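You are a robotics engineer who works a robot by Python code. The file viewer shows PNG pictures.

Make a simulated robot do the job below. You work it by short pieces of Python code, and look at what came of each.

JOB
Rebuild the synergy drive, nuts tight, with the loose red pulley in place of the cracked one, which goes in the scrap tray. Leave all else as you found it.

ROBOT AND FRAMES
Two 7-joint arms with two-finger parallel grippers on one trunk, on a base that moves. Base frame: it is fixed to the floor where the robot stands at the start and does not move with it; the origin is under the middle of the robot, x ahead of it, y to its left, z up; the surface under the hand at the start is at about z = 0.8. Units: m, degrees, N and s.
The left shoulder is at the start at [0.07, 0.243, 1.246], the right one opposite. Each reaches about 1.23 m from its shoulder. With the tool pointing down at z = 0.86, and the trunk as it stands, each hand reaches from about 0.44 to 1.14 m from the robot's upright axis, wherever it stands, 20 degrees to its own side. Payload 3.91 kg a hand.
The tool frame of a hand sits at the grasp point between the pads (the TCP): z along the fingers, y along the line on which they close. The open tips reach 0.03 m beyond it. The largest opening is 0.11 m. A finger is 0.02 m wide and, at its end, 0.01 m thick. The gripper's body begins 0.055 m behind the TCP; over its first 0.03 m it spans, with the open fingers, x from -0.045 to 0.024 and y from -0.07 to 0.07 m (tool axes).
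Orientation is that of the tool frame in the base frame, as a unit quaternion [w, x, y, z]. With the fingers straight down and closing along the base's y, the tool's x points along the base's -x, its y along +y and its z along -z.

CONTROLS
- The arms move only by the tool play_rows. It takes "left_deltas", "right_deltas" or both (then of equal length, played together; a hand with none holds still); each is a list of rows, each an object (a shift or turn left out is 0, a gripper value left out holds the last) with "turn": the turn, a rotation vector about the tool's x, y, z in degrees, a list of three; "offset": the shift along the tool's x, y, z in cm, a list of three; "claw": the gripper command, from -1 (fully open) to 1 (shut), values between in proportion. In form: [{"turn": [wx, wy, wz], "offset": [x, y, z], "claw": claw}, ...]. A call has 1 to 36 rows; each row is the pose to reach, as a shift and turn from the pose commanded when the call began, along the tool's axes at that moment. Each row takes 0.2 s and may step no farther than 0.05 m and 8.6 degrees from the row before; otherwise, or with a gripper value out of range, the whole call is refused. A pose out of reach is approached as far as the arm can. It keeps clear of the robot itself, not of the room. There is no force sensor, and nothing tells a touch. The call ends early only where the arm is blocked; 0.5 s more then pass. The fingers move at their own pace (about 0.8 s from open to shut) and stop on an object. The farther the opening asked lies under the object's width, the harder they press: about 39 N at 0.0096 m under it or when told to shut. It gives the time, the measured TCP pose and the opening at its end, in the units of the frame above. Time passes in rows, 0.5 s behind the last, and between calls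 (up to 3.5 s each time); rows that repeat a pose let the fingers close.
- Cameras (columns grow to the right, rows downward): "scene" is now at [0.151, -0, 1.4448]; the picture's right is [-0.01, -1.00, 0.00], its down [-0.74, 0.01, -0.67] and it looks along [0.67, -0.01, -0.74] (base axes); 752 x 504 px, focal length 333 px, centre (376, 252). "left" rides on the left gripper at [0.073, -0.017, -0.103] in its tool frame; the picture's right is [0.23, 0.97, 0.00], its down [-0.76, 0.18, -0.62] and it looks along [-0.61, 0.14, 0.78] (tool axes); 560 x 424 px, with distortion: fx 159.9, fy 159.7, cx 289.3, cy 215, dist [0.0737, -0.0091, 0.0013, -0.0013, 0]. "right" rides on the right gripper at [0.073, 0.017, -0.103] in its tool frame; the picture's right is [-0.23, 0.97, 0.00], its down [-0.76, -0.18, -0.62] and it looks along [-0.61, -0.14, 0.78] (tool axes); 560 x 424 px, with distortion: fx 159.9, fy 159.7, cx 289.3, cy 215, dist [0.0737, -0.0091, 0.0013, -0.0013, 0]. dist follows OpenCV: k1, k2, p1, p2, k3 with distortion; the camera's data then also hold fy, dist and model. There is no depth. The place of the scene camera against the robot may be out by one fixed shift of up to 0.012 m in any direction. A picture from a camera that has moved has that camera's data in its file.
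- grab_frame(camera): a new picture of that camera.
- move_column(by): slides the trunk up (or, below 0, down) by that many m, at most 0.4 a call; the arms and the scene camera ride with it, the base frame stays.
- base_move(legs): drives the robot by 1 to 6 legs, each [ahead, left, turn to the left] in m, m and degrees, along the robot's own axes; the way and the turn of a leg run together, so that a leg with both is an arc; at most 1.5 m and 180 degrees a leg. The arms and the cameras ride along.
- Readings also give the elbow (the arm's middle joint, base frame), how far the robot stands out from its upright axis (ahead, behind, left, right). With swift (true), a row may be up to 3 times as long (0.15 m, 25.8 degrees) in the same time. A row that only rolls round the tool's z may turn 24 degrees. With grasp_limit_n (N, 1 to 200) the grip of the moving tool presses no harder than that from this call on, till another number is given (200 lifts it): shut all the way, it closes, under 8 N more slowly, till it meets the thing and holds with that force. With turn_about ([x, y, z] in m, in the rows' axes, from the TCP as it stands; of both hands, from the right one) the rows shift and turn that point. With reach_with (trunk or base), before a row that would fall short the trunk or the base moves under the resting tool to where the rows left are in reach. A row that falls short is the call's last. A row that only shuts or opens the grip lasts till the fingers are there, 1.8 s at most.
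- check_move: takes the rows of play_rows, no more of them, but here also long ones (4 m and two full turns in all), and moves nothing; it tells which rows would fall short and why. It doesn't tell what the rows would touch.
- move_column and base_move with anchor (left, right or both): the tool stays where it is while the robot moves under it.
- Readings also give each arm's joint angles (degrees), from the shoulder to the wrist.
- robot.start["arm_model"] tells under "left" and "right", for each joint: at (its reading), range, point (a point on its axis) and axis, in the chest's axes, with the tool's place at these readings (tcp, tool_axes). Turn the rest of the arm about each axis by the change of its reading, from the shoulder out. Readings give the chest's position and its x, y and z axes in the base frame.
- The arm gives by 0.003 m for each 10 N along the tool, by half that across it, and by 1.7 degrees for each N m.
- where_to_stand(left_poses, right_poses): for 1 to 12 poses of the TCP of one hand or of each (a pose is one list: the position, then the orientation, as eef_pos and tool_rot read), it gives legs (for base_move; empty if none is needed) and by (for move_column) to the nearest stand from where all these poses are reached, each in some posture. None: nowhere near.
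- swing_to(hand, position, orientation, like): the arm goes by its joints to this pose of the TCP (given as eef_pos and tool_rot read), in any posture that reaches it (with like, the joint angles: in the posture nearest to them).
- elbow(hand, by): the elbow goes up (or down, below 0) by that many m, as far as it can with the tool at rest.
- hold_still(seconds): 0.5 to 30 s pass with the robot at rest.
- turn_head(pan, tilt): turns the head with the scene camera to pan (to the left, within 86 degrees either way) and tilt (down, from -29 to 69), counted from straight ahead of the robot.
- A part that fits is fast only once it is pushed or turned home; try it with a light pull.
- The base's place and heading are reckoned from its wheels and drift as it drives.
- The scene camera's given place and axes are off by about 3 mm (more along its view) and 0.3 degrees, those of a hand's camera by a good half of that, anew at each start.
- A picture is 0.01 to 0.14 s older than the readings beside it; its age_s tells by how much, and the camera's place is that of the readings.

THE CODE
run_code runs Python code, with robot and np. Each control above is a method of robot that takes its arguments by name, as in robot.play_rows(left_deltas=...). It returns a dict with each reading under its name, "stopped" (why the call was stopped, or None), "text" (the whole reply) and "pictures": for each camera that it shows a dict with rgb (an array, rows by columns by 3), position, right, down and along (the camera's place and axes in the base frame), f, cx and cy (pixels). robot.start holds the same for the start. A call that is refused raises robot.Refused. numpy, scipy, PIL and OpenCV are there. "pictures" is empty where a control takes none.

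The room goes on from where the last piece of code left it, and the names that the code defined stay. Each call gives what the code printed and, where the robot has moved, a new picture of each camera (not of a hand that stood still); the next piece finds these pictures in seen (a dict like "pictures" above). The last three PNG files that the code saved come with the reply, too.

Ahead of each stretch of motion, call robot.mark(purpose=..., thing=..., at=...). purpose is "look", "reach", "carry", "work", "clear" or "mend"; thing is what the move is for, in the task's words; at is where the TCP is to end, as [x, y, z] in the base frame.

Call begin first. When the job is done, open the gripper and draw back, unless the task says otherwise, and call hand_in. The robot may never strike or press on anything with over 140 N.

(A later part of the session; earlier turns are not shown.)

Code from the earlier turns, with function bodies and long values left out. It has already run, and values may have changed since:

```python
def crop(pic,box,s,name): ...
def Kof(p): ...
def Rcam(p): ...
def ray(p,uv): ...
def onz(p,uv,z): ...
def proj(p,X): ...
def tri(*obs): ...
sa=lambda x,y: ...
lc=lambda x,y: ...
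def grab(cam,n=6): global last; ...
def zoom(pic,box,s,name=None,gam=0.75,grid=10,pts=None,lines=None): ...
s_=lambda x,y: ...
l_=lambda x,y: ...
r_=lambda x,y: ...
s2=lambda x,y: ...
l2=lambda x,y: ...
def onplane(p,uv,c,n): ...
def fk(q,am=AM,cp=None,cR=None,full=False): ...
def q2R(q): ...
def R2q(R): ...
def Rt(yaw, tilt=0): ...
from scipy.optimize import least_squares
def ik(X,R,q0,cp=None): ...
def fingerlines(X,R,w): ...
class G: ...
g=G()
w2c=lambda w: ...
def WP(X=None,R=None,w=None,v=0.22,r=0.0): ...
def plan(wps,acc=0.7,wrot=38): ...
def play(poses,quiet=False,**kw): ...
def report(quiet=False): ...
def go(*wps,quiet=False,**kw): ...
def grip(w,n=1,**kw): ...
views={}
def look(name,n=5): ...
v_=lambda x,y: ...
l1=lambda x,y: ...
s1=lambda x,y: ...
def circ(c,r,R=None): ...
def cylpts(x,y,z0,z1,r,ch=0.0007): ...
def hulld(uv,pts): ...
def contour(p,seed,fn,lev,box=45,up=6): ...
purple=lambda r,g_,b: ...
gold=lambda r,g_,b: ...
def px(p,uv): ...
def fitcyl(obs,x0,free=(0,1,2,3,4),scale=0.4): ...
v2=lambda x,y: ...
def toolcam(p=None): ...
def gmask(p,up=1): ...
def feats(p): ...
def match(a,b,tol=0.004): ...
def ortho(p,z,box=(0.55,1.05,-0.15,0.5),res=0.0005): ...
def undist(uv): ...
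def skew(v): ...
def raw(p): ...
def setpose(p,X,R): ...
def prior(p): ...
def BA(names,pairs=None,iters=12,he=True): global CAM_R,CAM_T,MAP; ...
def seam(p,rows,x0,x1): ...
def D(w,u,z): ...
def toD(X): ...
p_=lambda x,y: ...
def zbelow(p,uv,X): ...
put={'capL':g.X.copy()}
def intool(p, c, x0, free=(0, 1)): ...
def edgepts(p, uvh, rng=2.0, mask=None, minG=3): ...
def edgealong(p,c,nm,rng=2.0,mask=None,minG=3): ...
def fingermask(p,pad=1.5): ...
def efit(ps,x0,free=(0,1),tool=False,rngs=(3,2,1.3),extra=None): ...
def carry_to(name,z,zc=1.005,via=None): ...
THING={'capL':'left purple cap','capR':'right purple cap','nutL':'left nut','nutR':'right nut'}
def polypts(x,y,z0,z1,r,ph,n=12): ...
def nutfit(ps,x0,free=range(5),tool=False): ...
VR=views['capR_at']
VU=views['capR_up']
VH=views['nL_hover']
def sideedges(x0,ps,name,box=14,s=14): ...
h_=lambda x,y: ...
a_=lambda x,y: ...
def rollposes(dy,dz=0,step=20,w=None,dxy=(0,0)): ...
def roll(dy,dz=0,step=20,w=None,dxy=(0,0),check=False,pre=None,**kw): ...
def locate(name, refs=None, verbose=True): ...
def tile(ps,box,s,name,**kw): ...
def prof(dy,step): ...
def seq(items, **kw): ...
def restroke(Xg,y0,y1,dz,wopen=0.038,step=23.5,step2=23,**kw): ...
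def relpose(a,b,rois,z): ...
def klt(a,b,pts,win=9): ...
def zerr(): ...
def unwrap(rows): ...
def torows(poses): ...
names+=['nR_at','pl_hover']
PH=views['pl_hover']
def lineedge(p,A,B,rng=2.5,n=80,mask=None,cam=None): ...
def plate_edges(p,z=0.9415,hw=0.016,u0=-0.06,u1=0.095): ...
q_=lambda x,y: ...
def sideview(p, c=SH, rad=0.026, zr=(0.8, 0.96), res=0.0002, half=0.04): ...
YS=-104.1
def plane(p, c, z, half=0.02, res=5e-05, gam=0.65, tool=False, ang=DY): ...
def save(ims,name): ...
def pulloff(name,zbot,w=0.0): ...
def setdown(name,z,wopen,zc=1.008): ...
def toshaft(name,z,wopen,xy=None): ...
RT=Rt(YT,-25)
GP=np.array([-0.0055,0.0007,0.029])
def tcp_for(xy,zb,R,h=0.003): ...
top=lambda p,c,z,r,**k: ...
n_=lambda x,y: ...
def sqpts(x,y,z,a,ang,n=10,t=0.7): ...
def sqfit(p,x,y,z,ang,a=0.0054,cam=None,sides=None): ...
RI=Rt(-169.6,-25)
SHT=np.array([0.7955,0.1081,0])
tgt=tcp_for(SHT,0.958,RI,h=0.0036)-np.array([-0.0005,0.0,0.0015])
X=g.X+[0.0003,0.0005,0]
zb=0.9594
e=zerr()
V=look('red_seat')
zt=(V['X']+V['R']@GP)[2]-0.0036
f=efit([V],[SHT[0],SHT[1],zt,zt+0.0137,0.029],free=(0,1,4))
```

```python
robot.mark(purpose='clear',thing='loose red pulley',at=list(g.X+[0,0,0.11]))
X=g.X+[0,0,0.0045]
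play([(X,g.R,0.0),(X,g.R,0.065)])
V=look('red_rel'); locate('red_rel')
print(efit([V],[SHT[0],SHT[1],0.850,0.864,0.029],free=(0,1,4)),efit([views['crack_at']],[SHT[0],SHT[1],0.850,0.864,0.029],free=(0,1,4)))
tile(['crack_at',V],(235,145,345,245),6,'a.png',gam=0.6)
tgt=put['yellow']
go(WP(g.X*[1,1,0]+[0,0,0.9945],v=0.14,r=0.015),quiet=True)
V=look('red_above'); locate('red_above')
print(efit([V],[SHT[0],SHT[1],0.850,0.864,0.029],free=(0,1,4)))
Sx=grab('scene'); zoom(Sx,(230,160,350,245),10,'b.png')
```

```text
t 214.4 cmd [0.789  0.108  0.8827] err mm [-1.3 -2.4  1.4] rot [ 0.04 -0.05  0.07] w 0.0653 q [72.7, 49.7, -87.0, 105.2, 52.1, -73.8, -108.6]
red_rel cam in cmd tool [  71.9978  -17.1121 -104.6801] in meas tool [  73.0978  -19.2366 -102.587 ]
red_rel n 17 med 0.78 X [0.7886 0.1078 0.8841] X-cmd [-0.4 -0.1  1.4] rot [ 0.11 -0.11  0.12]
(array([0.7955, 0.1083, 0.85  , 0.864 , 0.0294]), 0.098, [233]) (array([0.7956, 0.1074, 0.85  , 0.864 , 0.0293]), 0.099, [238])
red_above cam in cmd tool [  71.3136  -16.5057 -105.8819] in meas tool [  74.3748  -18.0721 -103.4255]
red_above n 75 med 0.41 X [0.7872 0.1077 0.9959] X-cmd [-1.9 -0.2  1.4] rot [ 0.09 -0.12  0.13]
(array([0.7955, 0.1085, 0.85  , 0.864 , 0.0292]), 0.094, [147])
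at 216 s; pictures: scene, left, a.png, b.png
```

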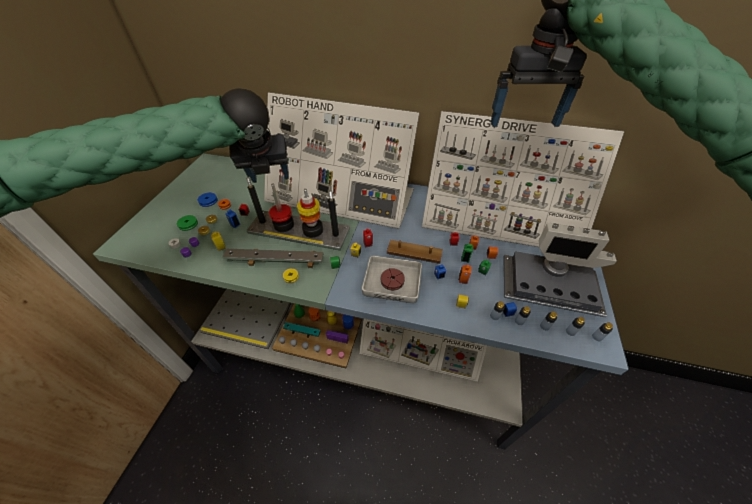

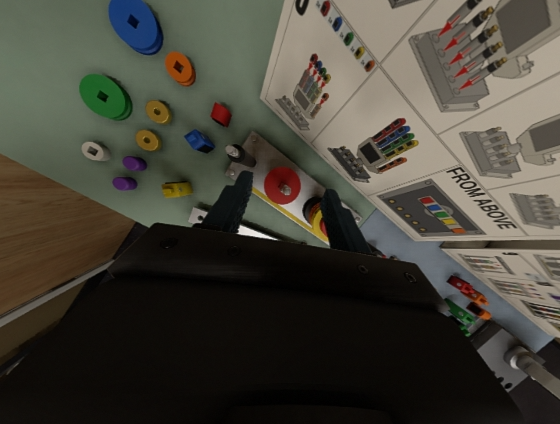

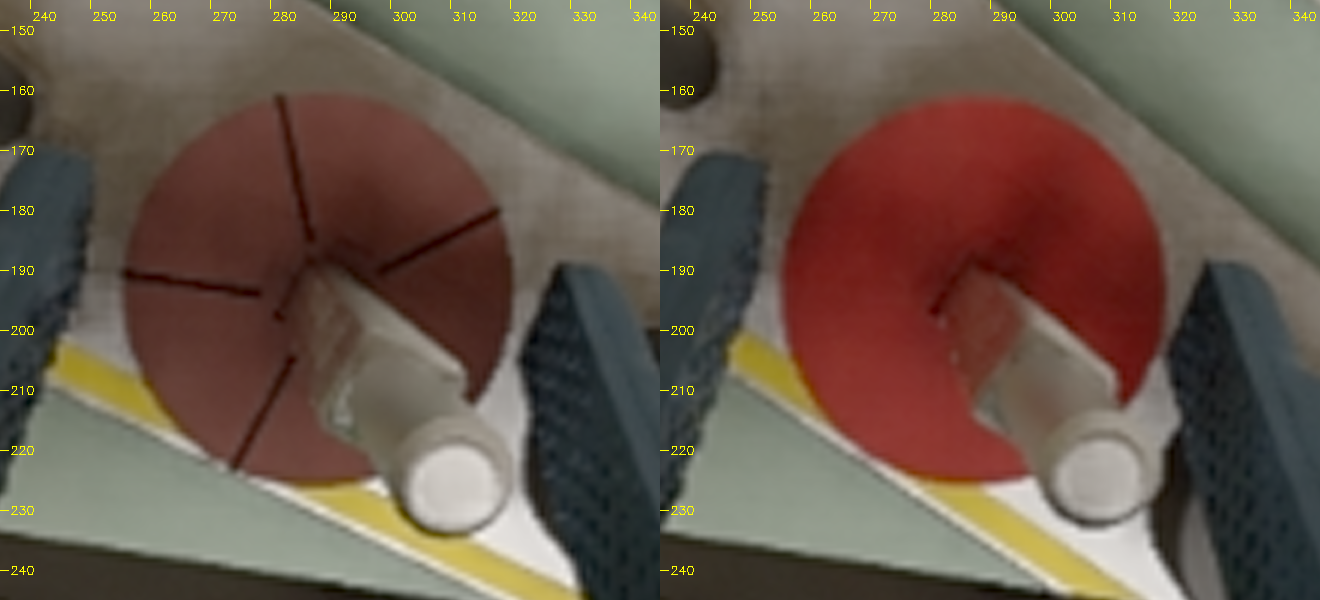

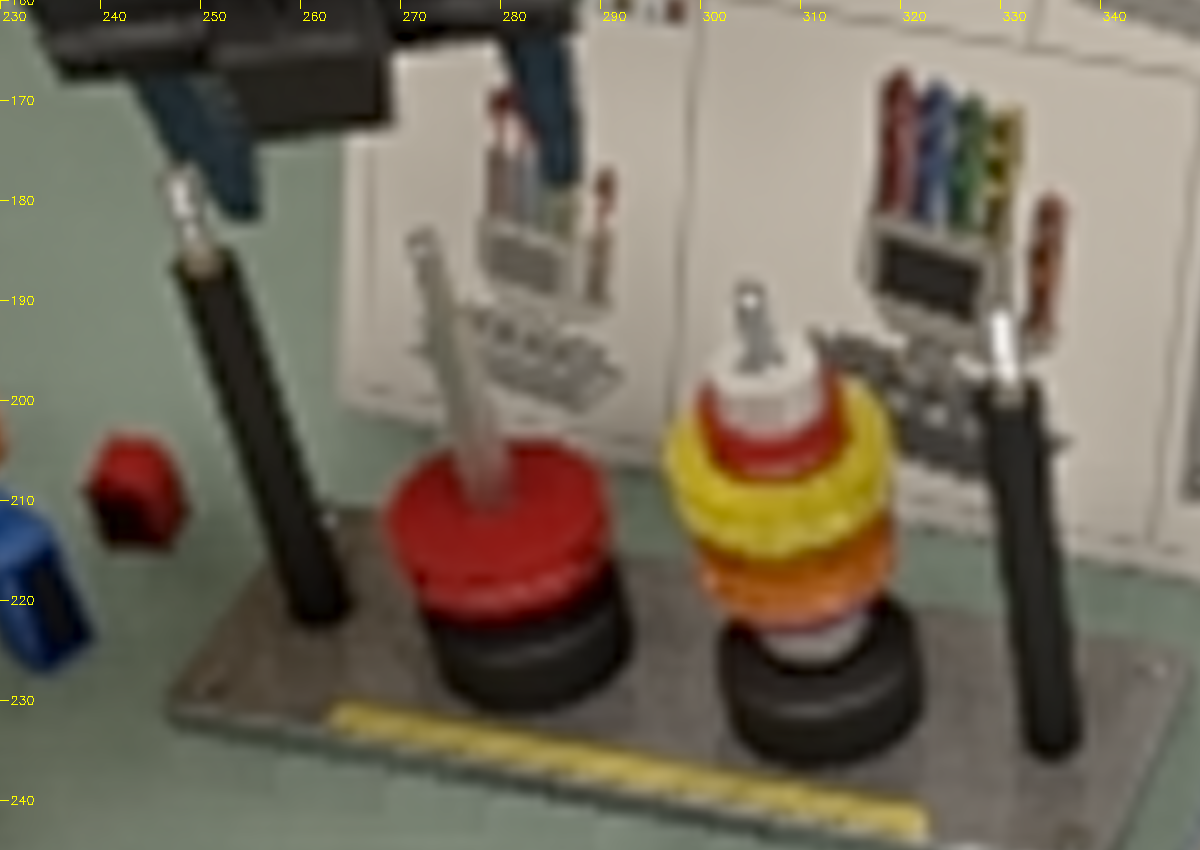

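```python
tgt=put['yellow']+[0,0,0.001]
robot.mark(purpose='reach',thing='yellow pulley',at=list(tgt))
go(WP(tgt*[1,1,0]+[0,0,0.9945],RT,0.05,v=0.2,r=0.06),WP(tgt+[0,0,0.025],v=0.18),WP(tgt,v=0.05))
V=look('yellow_at2'); locate('yellow_at2',verbose=False)
gp=V['X']+V['R']@GP
f=efit([V],[gp[0],gp[1],0.8015,0.8152,0.018],free=(0,1)); print(f, sqfit(V,f[0][0],f[0][1],0.8152,-14.2),'grip point',gp)
d=f[0][:2]-gp[:2]; print('off',d*1000)
if np.abs(d).max()>0.0006: play([(g.X+[d[0],d[1],0],g.R,0.044)],quiet=True)
grip(0.0)
V=look('yellow_grip2'); locate('yellow_grip2',verbose=False); gp=V['X']+V['R']@GP
f=efit([V],[gp[0],gp[1],0.8015,0.8152,0.018],free=(0,1,4)); print(f, sqfit(V,f[0][0],f[0][1],0.8152,-14.2),'grip point',gp)
tile(['yellow_up','yellow_at2','yellow_grip2'],(250,155,330,230),5.5,'a.png',gam=0.6)
```

```text
t 218.5 cmd [0.6145 0.0619 0.8332] err mm [-1.5 -0.4  2.1] rot [-0.2   0.29 -0.05] w 0.0504 q [66.5, 55.1, -91.9, 125.1, 41.5, -74.7, -100.5]
yellow_at2 cam in cmd tool [  73.0771  -16.3703 -105.1618] in meas tool [  73.0446  -16.299  -103.0591]
yellow_at2 few matches 0
(array([0.621 , 0.0605, 0.8015, 0.8152, 0.018 ]), 0.1, [156]) (array([0.621 , 0.0605]), np.float64(10.45), np.float64(-13.8), 0.09) grip point [0.6206 0.0609 0.8067]
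off [ 0.3394 -0.3993]
t 219.9 cmd [0.6145 0.0619 0.8332] err mm [-1.9 -0.5  2.6] rot [ 0.05  0.15 -0.11] w 0.0343 q [66.5, 55.0, -91.9, 125.2, 41.3, -75.0, -100.4]
yellow_grip2 cam in cmd tool [  72.3979  -16.4981 -105.5889] in meas tool [  72.7263  -17.0698 -102.6245]
yellow_grip2 few matches 0
(array([0.6205, 0.0611, 0.8015, 0.8152, 0.018 ]), 0.091, [104]) (array([0.6205, 0.0611]), np.float64(10.54), np.float64(-14.0), 0.08) grip point [0.6202 0.061  0.8071]
at 220 s; pictures: scene, left, a.png
```

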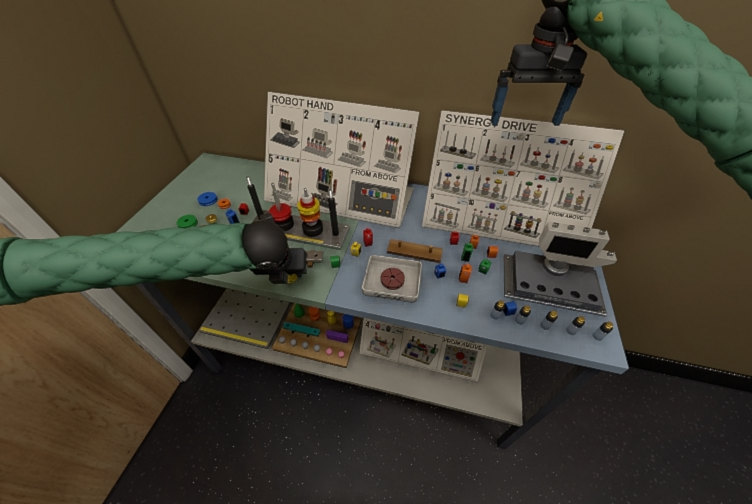

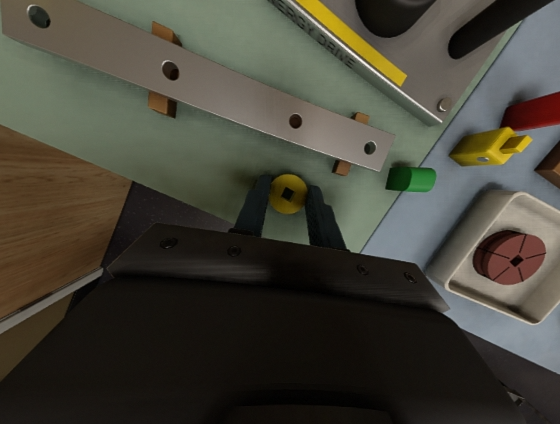

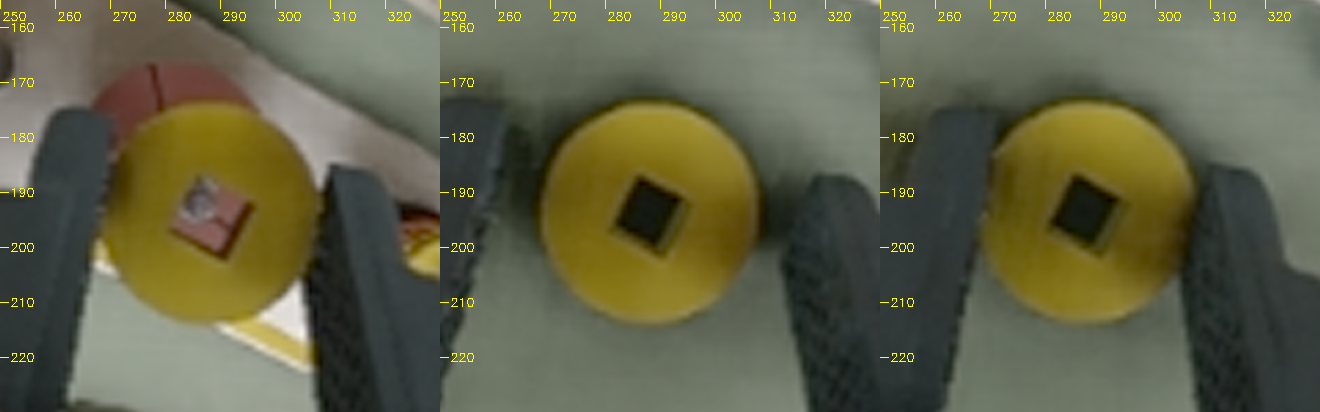

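```python
HY=0.0054
tgt=tcp_for(SHT-[0.0003,0,0],0.9585,RT,h=HY)-np.array([-0.0007,-0.0003,0.002]); print(tgt)
robot.mark(purpose='carry',thing='yellow pulley',at=list(tgt-[0,0,0.094]))
go(WP(g.X*[1,1,0]+[0,0,1.005],v=0.22,r=0.06),WP(tgt+[0,0,0.014],v=0.18,r=0.012),WP(tgt,v=0.04))
V=look('yellow_over'); locate('yellow_over'); gp=V['X']+V['R']@GP; zb=gp[2]-HY
f=efit([V],[gp[0],gp[1],zb,zb+0.0137,0.018],free=(0,1)); print(f,zb,'off',(SHT[:2]-f[0][:2])*1000)
tile([V],(268,174,308,214),20,'a.png',gam=0.6,lines=[circ(SHT+[0,0,0.952],0.003),circ(SHT+[0,0,0.951],0.004)])
```

```text
[0.7886 0.1088 0.9905]
t 223.2 cmd [0.7886 0.1088 0.9905] err mm [-2.2  0.3  2.2] rot [ 0.16  0.16 -0.09] w 0.0343 q [78.6, 52.2, -83.6, 108.5, 60.5, -76.5, -119.6]
yellow_over cam in cmd tool [  73.0214  -17.6034 -104.9671] in meas tool [  73.7735  -17.6648 -102.2107]
yellow_over n 78 med 0.33 X [0.7878 0.1092 0.9926] X-cmd [-0.8  0.4  2.1] rot [ 0.02  0.1  -0.05]
(array([0.7954, 0.109 , 0.9586, 0.9723, 0.018 ]), 0.106, [100]) 0.9585872078234676 off [ 0.0988 -0.9499]
at 223 s; pictures: scene, left, a.png
```

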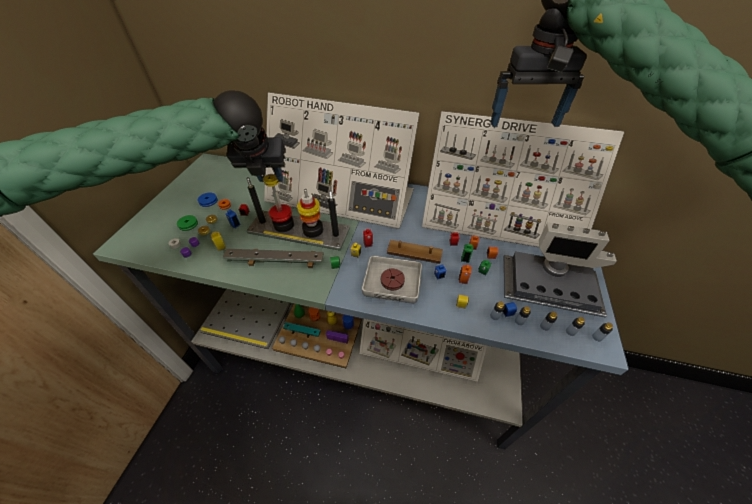

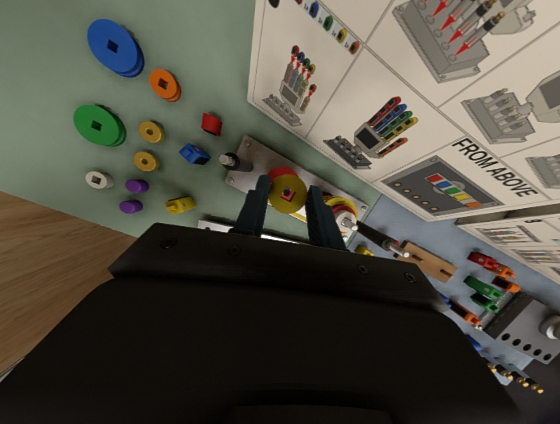

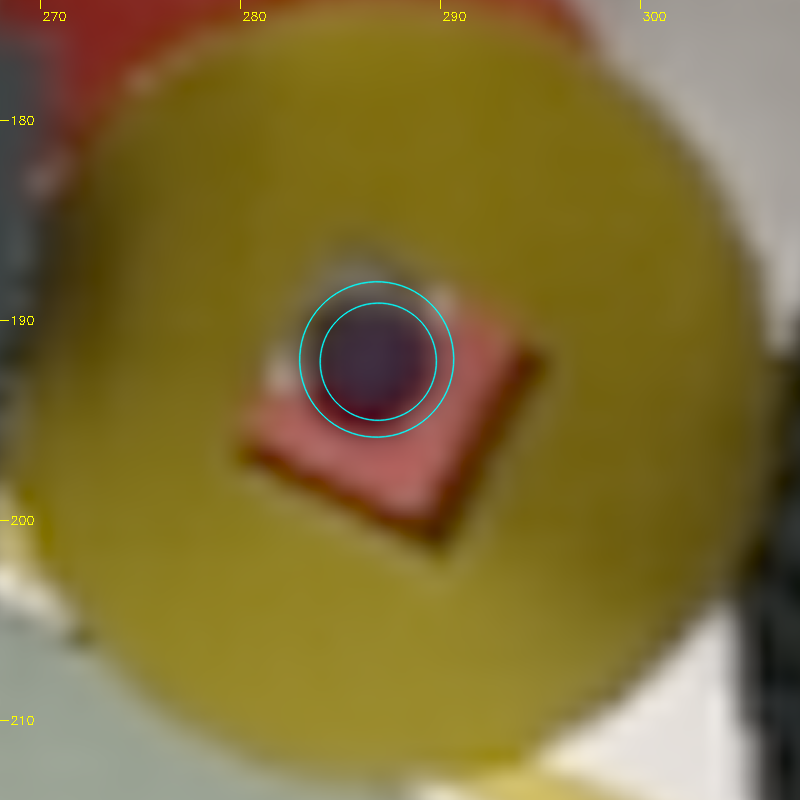

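```python
def insert(name,d,zb,zseat,press=0.0025):
    X=g.X+[d[0],d[1],0]; z0=g.X[2]
    go(WP(X-[0,0,0.004],v=0.03),WP(X-[0,0,zb-0.9235],v=0.03))
    e=zerr(); print('z err',round(e*1000,1))
    assert e<0.0045,'held back'
    zs=z0-(zb-zseat)-press
    if g.X[2]-zs>0.02: go(WP((X[0],X[1],zs+0.01),v=0.07),WP((X[0],X[1],zs),v=0.03))
    else: go(WP((X[0],X[1],zs),v=0.03))
    look(name+'_seat'); return locate(name+'_seat')
V=insert('yellow',(0,-0.0006),zb,0.8645)
gp=V['X']+V['R']@GP; print(gp[2]-HY,efit([V],[SHT[0],SHT[1],0.864,0.878,0.018],free=(0,1,4)),efit([views['yellow_grip']],[SHT[0],SHT[1],0.864,0.878,0.018],free=(0,1,4)))
tile(['yellow_grip',V],(245,150,335,235),7.5,'a.png',gam=0.6)
```

```text
t 225.0 cmd [0.7886 0.1082 0.9554] err mm [-1.9  0.8  0.6] rot [ 0.03 -0.07  0.  ] w 0.0343 q [76.3, 51.8, -84.4, 107.7, 58.1, -74.5, -118.9]
z err 0.8
t 226.6 cmd [0.7886 0.1082 0.8939] err mm [-0.5 -1.2  6. ] rot [ 0.14 -0.29  0.03] w 0.0343 q [73.1, 51.0, -86.5, 105.8, 54.2, -70.5, -117.7]
yellow_seat cam in cmd tool [  73.5997  -16.46   -110.0899] in meas tool [  72.1009  -17.9668 -104.0252]
yellow_seat n 29 med 0.61 X [0.7879 0.1083 0.9   ] X-cmd [-0.7  0.1  6. ] rot [ 0.16 -0.34 -0.06]
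0.8659951369095005 (array([0.7956, 0.1079, 0.864 , 0.878 , 0.0183]), 0.09, [97]) (array([0.7955, 0.108 , 0.864 , 0.878 , 0.0183]), 0.097, [101])
at 227 s; pictures: scene, left, a.png
```

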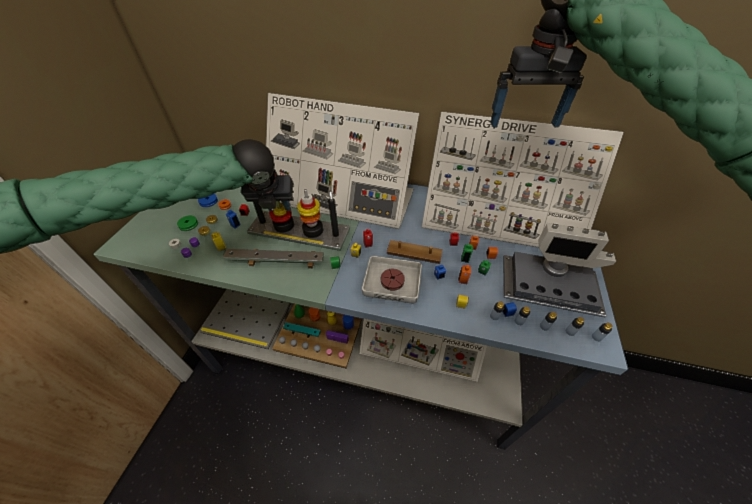

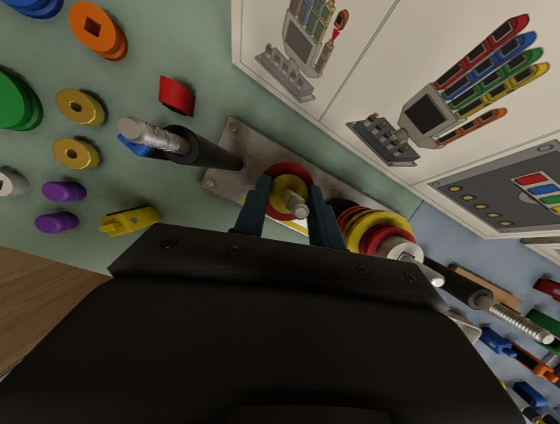

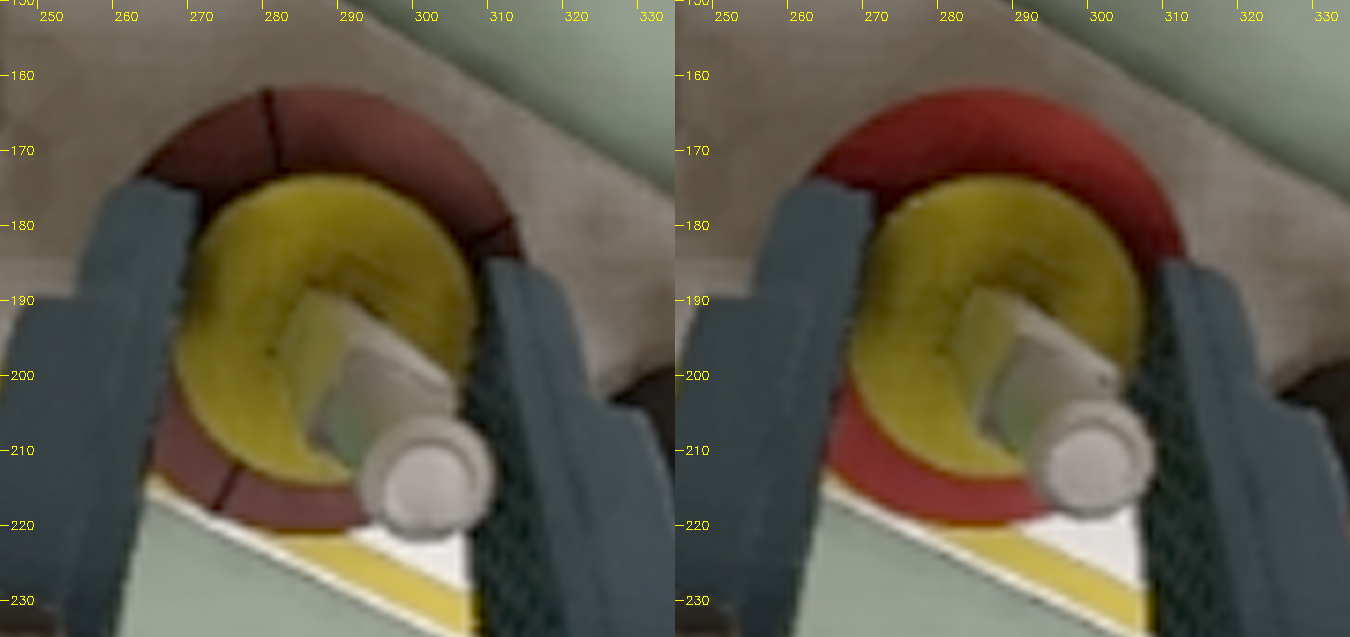

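```python
def inhand(p,r,t,z0=0.018,x0=(0,0.0007)):
    v=np.array([x0[0],x0[1],z0]); tc=toolcam(); m=fingermask(p)
    for rg in (3,2,1.3,1.3):
        e=edgepts(p,proj(tc,cylpts(v[0],v[1],v[2],v[2]+t,r)),rg,m)
        s=least_squares(lambda v:hulld(proj(tc,cylpts(v[0],v[1],v[2],v[2]+t,r)),e),v,loss='cauchy',f_scale=0.25,x_scale=1e-3); v=s.x
    return v
PART={'blue':(0.0272,0.0137),'orange':(0.017,0.0137),'green':(0.0259,0.0137),'sp':(0.013,0.0131)}
for n,(r,t) in PART.items():
    out=[]
    for k in ('_grip','_up','_down','_put'):
        p=views[n+k]; v=inhand(p,r,t); out.append((v*1000).round(2))
    p=views[n+'_grip']; v=inhand(views[n+'_up'],r,t); print(n,out,'world',p['X']+p['R']@v)
def release(name,lift,wopen):
    robot.mark(purpose='clear',thing=THING[name],at=list(g.X*[1,1,0]+[0,0,1.0]))
    X=g.X+[0,0,lift]; play([(X,g.R,0.0),(X,g.R,wopen)],quiet=True)
def fetch(name,wopen,R,dz=0.0005,lead=None):
    tgt=put[name]+[0,0,dz]; cur=toD(tgt)
    robot.mark(purpose='reach',thing=THING[name],at=list(tgt))
    go(WP(g.X*[1,1,0]+[0,0,1.005],v=0.16,r=0.015),WP(D(cur[0]*0.6,0.195,1.005),lead if lead is not None else R,wopen,r=0.07),WP(tgt+[0,0,0.08],R,r=0.04),WP(tgt+[0,0,0.022],v=0.18),WP(tgt,v=0.055))
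    return look(name+'_at2')
release('yellow',0.004,0.048)
V=fetch('blue',0.068,Rt(YS),lead=Rt(-125,-7)); g.yaw=YS
v=inhand(V,*PART['blue']); print(v*1000,sqfit(V,v[0],v[1],v[2],0,cam=toolcam()))
tile(['blue_put',V],(235,135,345,235),6,'a.png')
```

```text
blue [array([ 0.03,  0.85, 18.2 ]), array([-0.46,  0.91, 18.84]), array([-0.04,  0.78, 18.37]), array([-0.08,  0.79, 18.66])] world [0.7961 0.1079 0.8915]
orange [array([-1.6 ,  0.79, 19.78]), array([-0.48,  0.45, 17.47]), array([-3.28,  1.16, 21.37]), array([-1.54,  0.86, 19.43])] world [0.7956 0.1089 0.9063]
green [array([ 0.63,  0.69, 17.01]), array([ 0.15,  0.77, 17.76]), array([ 0.62,  0.68, 17.21]), array([ 1.32,  0.5 , 16.99])] world [0.7968 0.1083 0.9187]
sp [array([-0.36,  0.65, 19.62]), array([ 0.01,  0.57, 19.22]), array([-0.3 ,  0.71, 19.74]), array([-0.35,  0.81, 19.73])] world [0.796  0.1089 0.9309]
t 232.1 cmd [0.9168 0.3627 0.832 ] err mm [-1.2 -0.1  0.6] rot [ 0.11  0.23 -0.12] w 0.0681 q [70.9, 44.8, -78.8, 59.7, 79.3, -80.8, -89.7]
blue_at2 cam in cmd tool [  72.0049  -16.5582 -104.4   ] in meas tool [  72.487   -16.0153 -103.6671]
[-1.6666  0.8272 18.5928] (array([-0.001 ,  0.0007]), np.float64(10.62), np.float64(0.7), 0.09)
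at 232 s; pictures: scene, left, a.png
```

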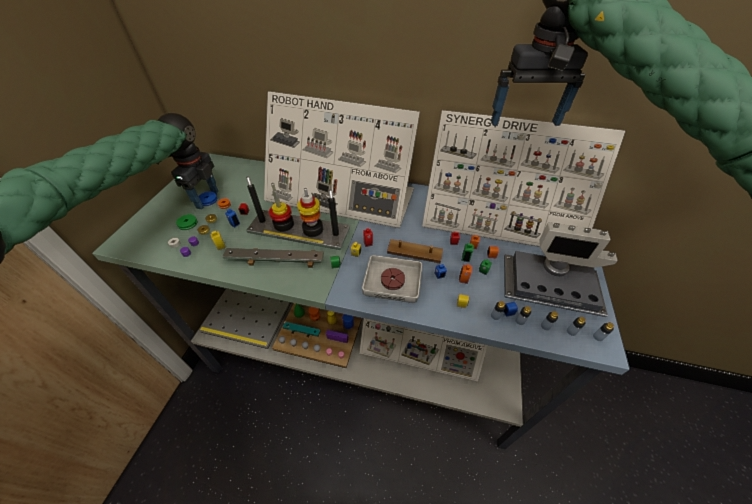

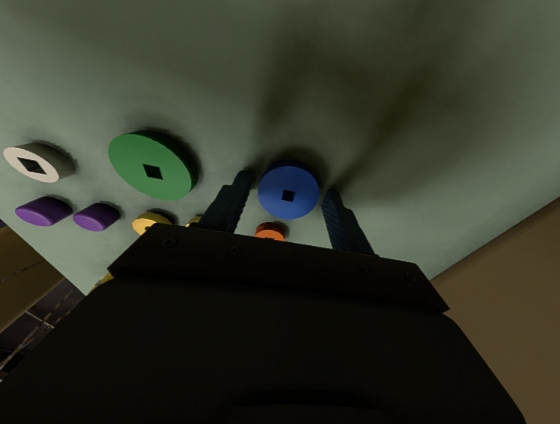

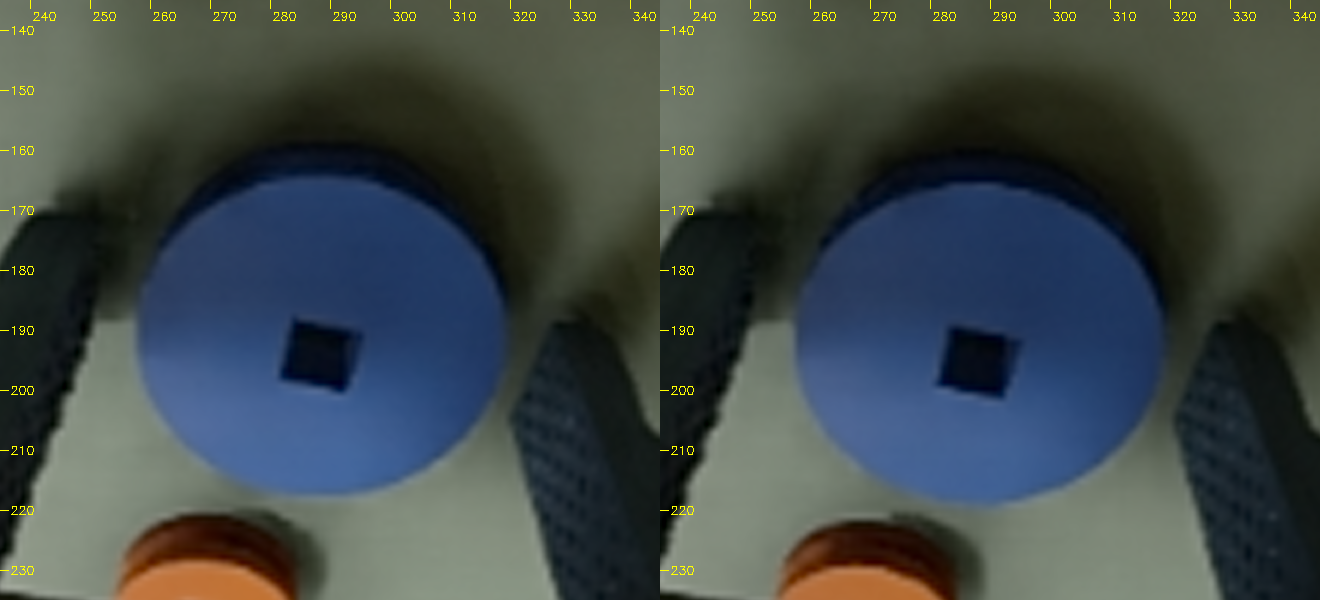

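```python
grip(0.0); V=look('blue_grip2')
import time; t0=time.time()
for n in ['sp_up','green_up','orange_up','blue_up','sp_hover','pl_up','yellow_up','crack_up','red_above','nL_up','nR_up','nR_1500','nL_1500']:
    if n not in names: names.append(n); p=views[n]; setpose(p,*prior(p)) if 'X' not in p else None
BA(names); print(time.time()-t0)
def holeinhand(p,z,x0=(0,0.0007)):
    c,a,ang,e=sqfit(p,x0[0],x0[1],z,0,cam=toolcam()); return np.array([c[0],c[1],z]),ang
ZT={'blue':0.8915,'orange':0.905,'green':0.9185,'sp':0.9313}
REF={}
for n,(r,t) in PART.items():
    p=locate(n+'_grip',verbose=False); z=p['X'][2]-ZT[n]; v,ang=holeinhand(views[n+'_up'],z); u=views[n+'_up']
    REF[n]=dict(z=z,size=np.mean([inhand(views[n+k],r,t)[2] for k in('_grip','_put')]),ang=ang)
    print(n,REF[n],v*1000,'world',p['X']+p['R']@v,'from up',u['X']+u['R']@v)
print('shaft tip',tri((VH,h_(954,631)),(VR,a_(1158,574)),(VU,a_(1101,494)),(PH,q_(577,613)),(views['sp_hover'],(220+608/9,110+733/9))))
```

```text
t 233.3 cmd [0.9168 0.3627 0.832 ] err mm [-1.6 -0.4  0.6] rot [ 0.02  0.16 -0.12] w 0.0526 q [70.8, 44.8, -78.7, 59.8, 79.3, -80.8, -89.7]
blue_grip2 cam in cmd tool [  71.7135  -16.8974 -104.2   ] in meas tool [  72.4566  -15.8757 -103.5812]
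pts 3208 med px 0.116 CAM_T [  72.4883  -15.4317 -102.4469] dR [ 0.04  0.05 -0.07] sd [0.18 0.16 0.74 0.02 0.03 0.06]
  L1 X-cmd [ 0.3 -1.   0.8] X-meas [-0.1 -0.8  0.3] rot-cmd [0.09 0.11 0.03] n 277
  v1 X-cmd [-0.8  0.   1.8] X-meas [ 0.5 -0.3 -0. ] rot-cmd [0.37 0.21 0.35] n 418
  v2 X-cmd [-2.1 -0.6  1.1] X-meas [ 1.  -0.4 -0.9] rot-cmd [ 0.04 -0.09 -0.08] n 533
  v3 X-cmd [-1.5 -1.1  1.9] X-meas [-0.4  0.   0.6] rot-cmd [ 0.1   0.04 -0.12] n 584
  capL_up X-cmd [-1.  -0.7  0.5] X-meas [-0.3  0.2 -0.1] rot-cmd [ 0.1   0.07 -0.11] n 587
  p1 X-cmd [-2.7 -0.   2.7] X-meas [ 0.  -0.1 -0.4] rot-cmd [ 0.02  0.04 -0.02] n 112
  p1_down X-cmd [-1.5 -0.8  2.5] X-meas [ 0.2  0.2 -0.1] rot-cmd [ 0.08  0.18 -0.11] n 108
  capL_put X-cmd [-1.6 -0.9  2.7] X-meas [ 0.1  0.3 -0.1] rot-cmd [ 0.05  0.19 -0.09] n 72
  capR_at X-cmd [-1.1 -0.   1.5] X-meas [-0.1  0.7  0.5] rot-cmd [ 0.09  0.19 -0.11] n 526
  capR_up X-cmd [-1.5 -0.2  1.1] X-meas [-0.2  0.4 -0.6] rot-cmd [ 0.17  0.25 -0.12] n 568
  nL_hover X-cmd [-1.4 -0.7  1.9] X-meas [-1.1  0.1  0.2] rot-cmd [ 0.16  0.27 -0.11] n 284
  nL_150 X-cmd [-1.4 -0.   1. ] X-meas [0.1 0.8 0.5] rot-cmd [ 0.04 -0.04  0.27] n 306
  nL_300 X-cmd [-1.2 -0.4 -1.3] X-meas [ 0.5  1.  -0. ] rot-cmd [-0.02  0.02  0.29] n 196
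  nL_600 X-cmd [-1.1 -0.6 -1.9] X-meas [ 0.  -0.6 -0.2] rot-cmd [-0.2   0.12 -0.27] n 219
  nL_900 X-cmd [-1.1 -0.8 -1.7] X-meas [ 0.6 -0.1  1.1] rot-cmd [0.11 0.14 0.15] n 220
  nR_at X-cmd [ 0.2 -0.6  1.2] X-meas [ 0.3 -1.1  0.7] rot-cmd [0.18 0.05 0.03] n 135
  pl_hover X-cmd [-1.3 -1.2  1.3] X-meas [-1.1  0.2 -0.8] rot-cmd [-0.   -0.1  -0.13] n 323
  sp_up X-cmd [-1.5 -1.   2.2] X-meas [0.5 0.7 0.4] rot-cmd [-0.14 -0.04  0.12] n 212
  green_up X-cmd [-1.1 -0.8  1.6] X-meas [-0.2  0.  -1. ] rot-cmd [0.28 0.33 0.12] n 195
  orange_up X-cmd [-0.9 -0.8  1.7] X-meas [-0.7  0.9 -0.7] rot-cmd [0.16 0.03 0.14] n 204
  blue_up X-cmd [-1.1  0.   1.3] X-meas [-0.2  0.9  0.6] rot-cmd [-0.02 -0.05  0.21] n 209
  sp_hover X-cmd [-0.8 -0.5  2.4] X-meas [ 0.8 -0.1  1.7] rot-cmd [-0.15  0.2   0.15] n 234
  pl_up X-cmd [-1.  -0.9  1. ] X-meas [ 0.6  1.2 -1.8] rot-cmd [ 0.12  0.14 -0.06] n 318
  yellow_up X-cmd [-1.1 -0.5  1.4] X-meas [ 0.8 -0.   0.3] rot-cmd [0.08 0.12 0.25] n 417
  crack_up X-cmd [-1.  -0.3  1.5] X-meas [-0.1 -0.3  0.3] rot-cmd [-0.14  0.18  0.22] n 425
  red_above X-cmd [-2.3 -0.4  0.9] X-meas [ 1.   1.8 -0. ] rot-cmd [ 0.06 -0.06  0.11] n 424
  nL_up X-cmd [-1.2 -0.8  1. ] X-meas [ 0.7 -0.6 -0.6] rot-cmd [-0.08  0.21  0.06] n 299
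  nR_up X-cmd [-0.9 -0.7  1.6] X-meas [-0.4 -0.4  0.1] rot-cmd [0.14 0.1  0.17] n 676
  nR_1500 X-cmd [-0.7 -1.   1.1] X-meas [ 0.4  0.4 -0.6] rot-cmd [0.12 0.2  0.34] n 608
  nL_1500 X-cmd [-0.8 -0.9  0.8] X-meas [ 1.1 -0.9  0.3] rot-cmd [-0.09  0.2   0.12] n 221
156.62943530082703
blue {'z': np.float64(0.01924621436545748), 'size': np.float64(0.019631857125082974), 'ang': np.float64(0.4)} [ 0.51    0.47   19.2462] world [0.7956 0.1086 0.8915] from up [0.7961 0.1095 0.9753]
orange {'z': np.float64(0.01902387222034374), 'size': np.float64(0.020834778914448633), 'ang': np.float64(0.8)} [-0.09    0.38   19.0239] world [0.7956 0.1089 0.905 ] from up [0.7962 0.1081 0.9757]
green {'z': np.float64(0.018648628883318863), 'size': np.float64(0.01823170528652525), 'ang': np.float64(0.7)} [ 0.9     0.35   18.6486] world [0.7961 0.1089 0.9185] from up [0.7958 0.1092 0.9759]
sp {'z': np.float64(0.019225242267398412), 'size': np.float64(0.020885820481895932), 'ang': np.float64(0.2)} [ 1.19   -0.     19.2252] world [0.7954 0.1098 0.9313] from up [0.7951 0.1093 0.9755]
shaft tip (array([0.7956, 0.1084, 0.951 ]), [0.0004, 0.0002, 0.0003, 0.0003, 0.0003])
at 233 s; pictures: scene, left
```

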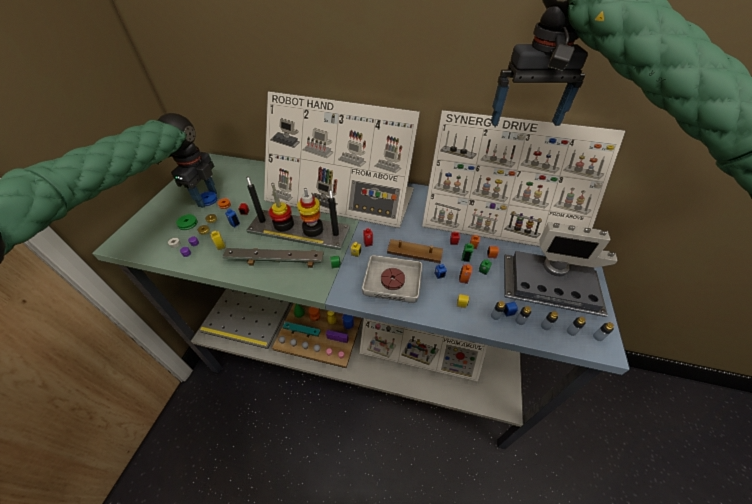

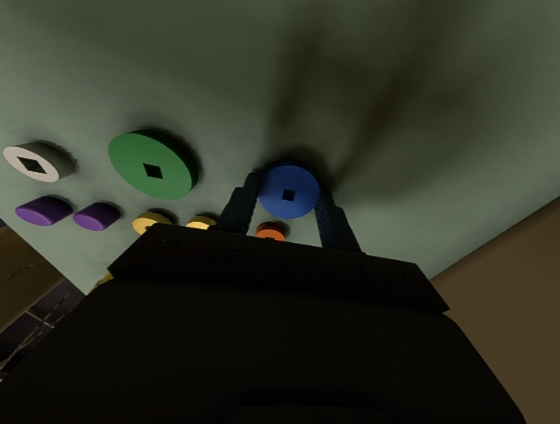

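```python
TABLE=0.8003
ZT={'blue':0.8903,'orange':0.9038,'green':0.9173,'sp':0.9301}
for n,(r,t) in PART.items():
    p=views[n+'_grip']; z=p['X'][2]-ZT[n]; v,ang=holeinhand(views[n+'_up'],z); REF[n]['z']=z
    print(n,v*1000,'world',p['X']+p['R']@v)
SHV=np.array([0.7956,0.1083,0])
def tcpz(p): return prior(p)[0][2]
def held(name):
    r,t=PART[name]; a,b=views[name+'_at2'],views[name+'_grip2']
    z1=(tcpz(a)+tcpz(b))/2-TABLE-t
    z2=REF[name]['z']+inhand(a,r,t)[2]-inhand(views[name+'_put'],r,t)[2]
    z=(z1+z2)/2; v,ang=holeinhand(b,z); print('in hand',v*1000,'z by height/size',round(z1*1000,1),round(z2*1000,1),'angle',ang); return v,ang
def over(name):
    r,t=PART[name]; v,ang=held(name); yaw=YS+(ang-REF[name]['ang']) if abs(ang-REF[name]['ang'])>1.0 else YS; R=Rt(yaw)
    tgt=SHV+[0,0,0.957+t]-R@v-np.array([-0.0011,-0.0006,0.0016])
    robot.mark(purpose='carry',thing=THING[name],at=list(tgt-[0,0,0.957+t-ZT[name]]))
    cur=toD(g.X)
    go(WP(g.X+[0,0,0.08],r=0.04),WP(D(cur[0]*0.6,0.195,1.012),r=0.07),WP(tgt*[1,1,0]+[0,0,1.008],R,v=0.18,r=0.012),WP(tgt,v=0.04)); g.yaw=yaw
    look(name+'_over'); p=locate(name+'_over',refs=['sp_up','green_up','orange_up','blue_up','sp_hover','pl_up','pl_hover'])
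    v2,ang2=holeinhand(p,v[2]); c=p['X']+p['R']@v2; d=(SHV-c)[:2]; print('part',c,'angle',ang2,'off mm',d*1000)
    return d,c[2]-t
d,zb=over('blue')
tile(['blue_up','blue_over'],(235,115,345,235),6,'a.png')
```

```text
blue [-0.21    0.63   20.4462] world [0.7956 0.1079 0.8903]
orange [-0.81    0.54   20.2239] world [0.7955 0.1082 0.9038]
green [ 0.17    0.49   19.8486] world [0.796  0.1082 0.9173]
sp [ 0.48    0.15   20.4252] world [0.7954 0.109  0.9301]
in hand [-0.17    0.54   19.5498] z by height/size 18.6 20.5 angle -0.3
t 236.8 cmd [0.7962 0.1092 0.9886] err mm [-0.7 -1.1  0.4] rot [ 0.02  0.16 -0.12] w 0.0526 q [76.4, 45.8, -76.9, 95.5, 80.5, -93.8, -56.0]
blue_over cam in cmd tool [  71.9885  -17.585  -104.6502] in meas tool [  73.1541  -17.6019 -104.2766]
blue_over n 129 med 0.16 X [0.7947 0.1087 0.9898] X-cmd [-1.6 -0.5  1.1] rot [ 0.04  0.08 -0.11]
part [0.7951 0.1084 0.9702] angle -0.2 off mm [ 0.467  -0.0558]
at 237 s; pictures: scene, left, a.png
```

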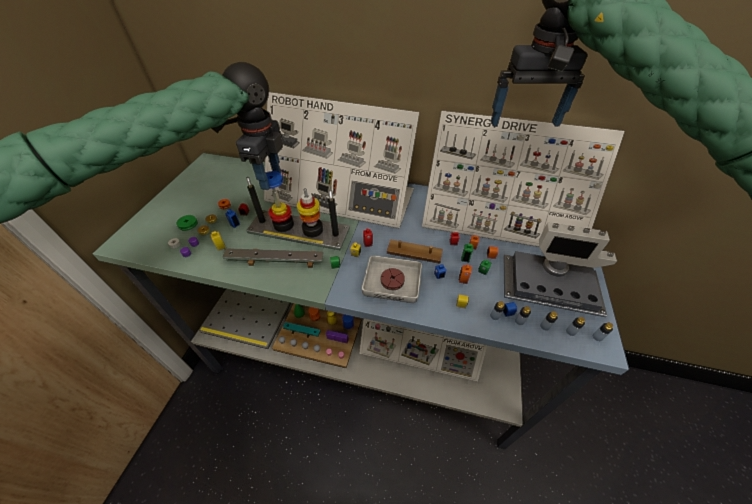

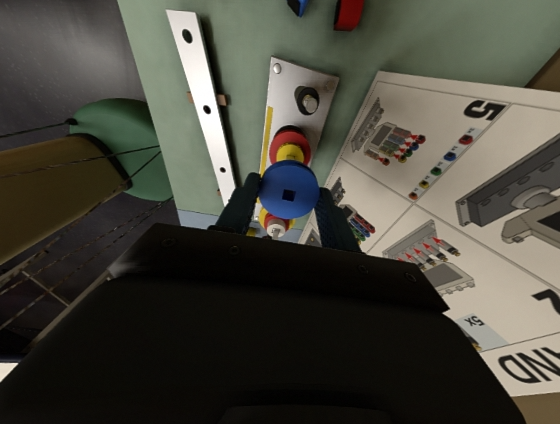

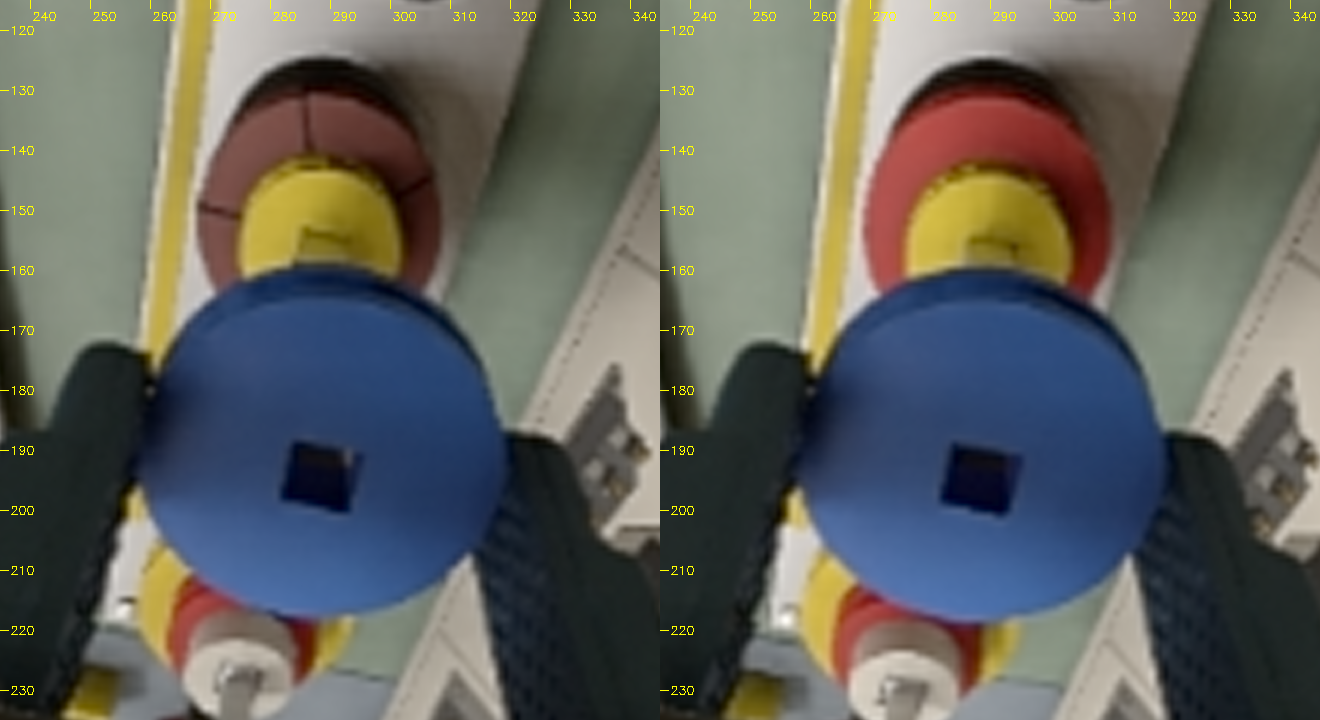

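```python
V=insert('blue',d,zb,ZT['blue']-0.0137)
v=held('blue')[0]; print('top at',(V['X']+V['R']@v))
print(efit([V],[SHV[0],SHV[1],0.8766,0.8903,0.0272],free=(0,1,4)),efit([views['blue_grip']],[SHV[0],SHV[1],0.8766,0.8903,0.0272],free=(0,1,4)))
tile(['blue_grip',V],(235,125,345,245),6,'a.png')
```

```text
t 238.5 cmd [0.7967 0.1091 0.9556] err mm [-1.4  0.1  1. ] rot [-0.09 -0.07 -0.12] w 0.0526 q [74.3, 45.6, -77.4, 95.0, 78.8, -91.8, -56.3]
z err 0.9
t 239.7 cmd [0.7967 0.1091 0.9062] err mm [-1.3 -0.6  3.9] rot [ 0.    0.   -0.12] w 0.0526 q [72.3, 45.1, -79.3, 93.6, 77.2, -88.5, -56.8]
blue_seat cam in cmd tool [  72.8767  -16.3305 -107.2552] in meas tool [  73.7789  -15.395  -103.4   ]
blue_seat n 71 med 0.49 X [0.7954 0.1089 0.91  ] X-cmd [-1.3 -0.3  3.7] rot [ 0.03  0.02 -0.07]
in hand [-0.17    0.54   19.5498] z by height/size 18.6 20.5 angle -0.3
top at [0.7959 0.1086 0.8904]
(array([0.796 , 0.1081, 0.8766, 0.8903, 0.0274]), 0.099, [165]) (array([0.7956, 0.1076, 0.8766, 0.8903, 0.0275]), 0.106, [167])
at 240 s; pictures: scene, left, a.png
```

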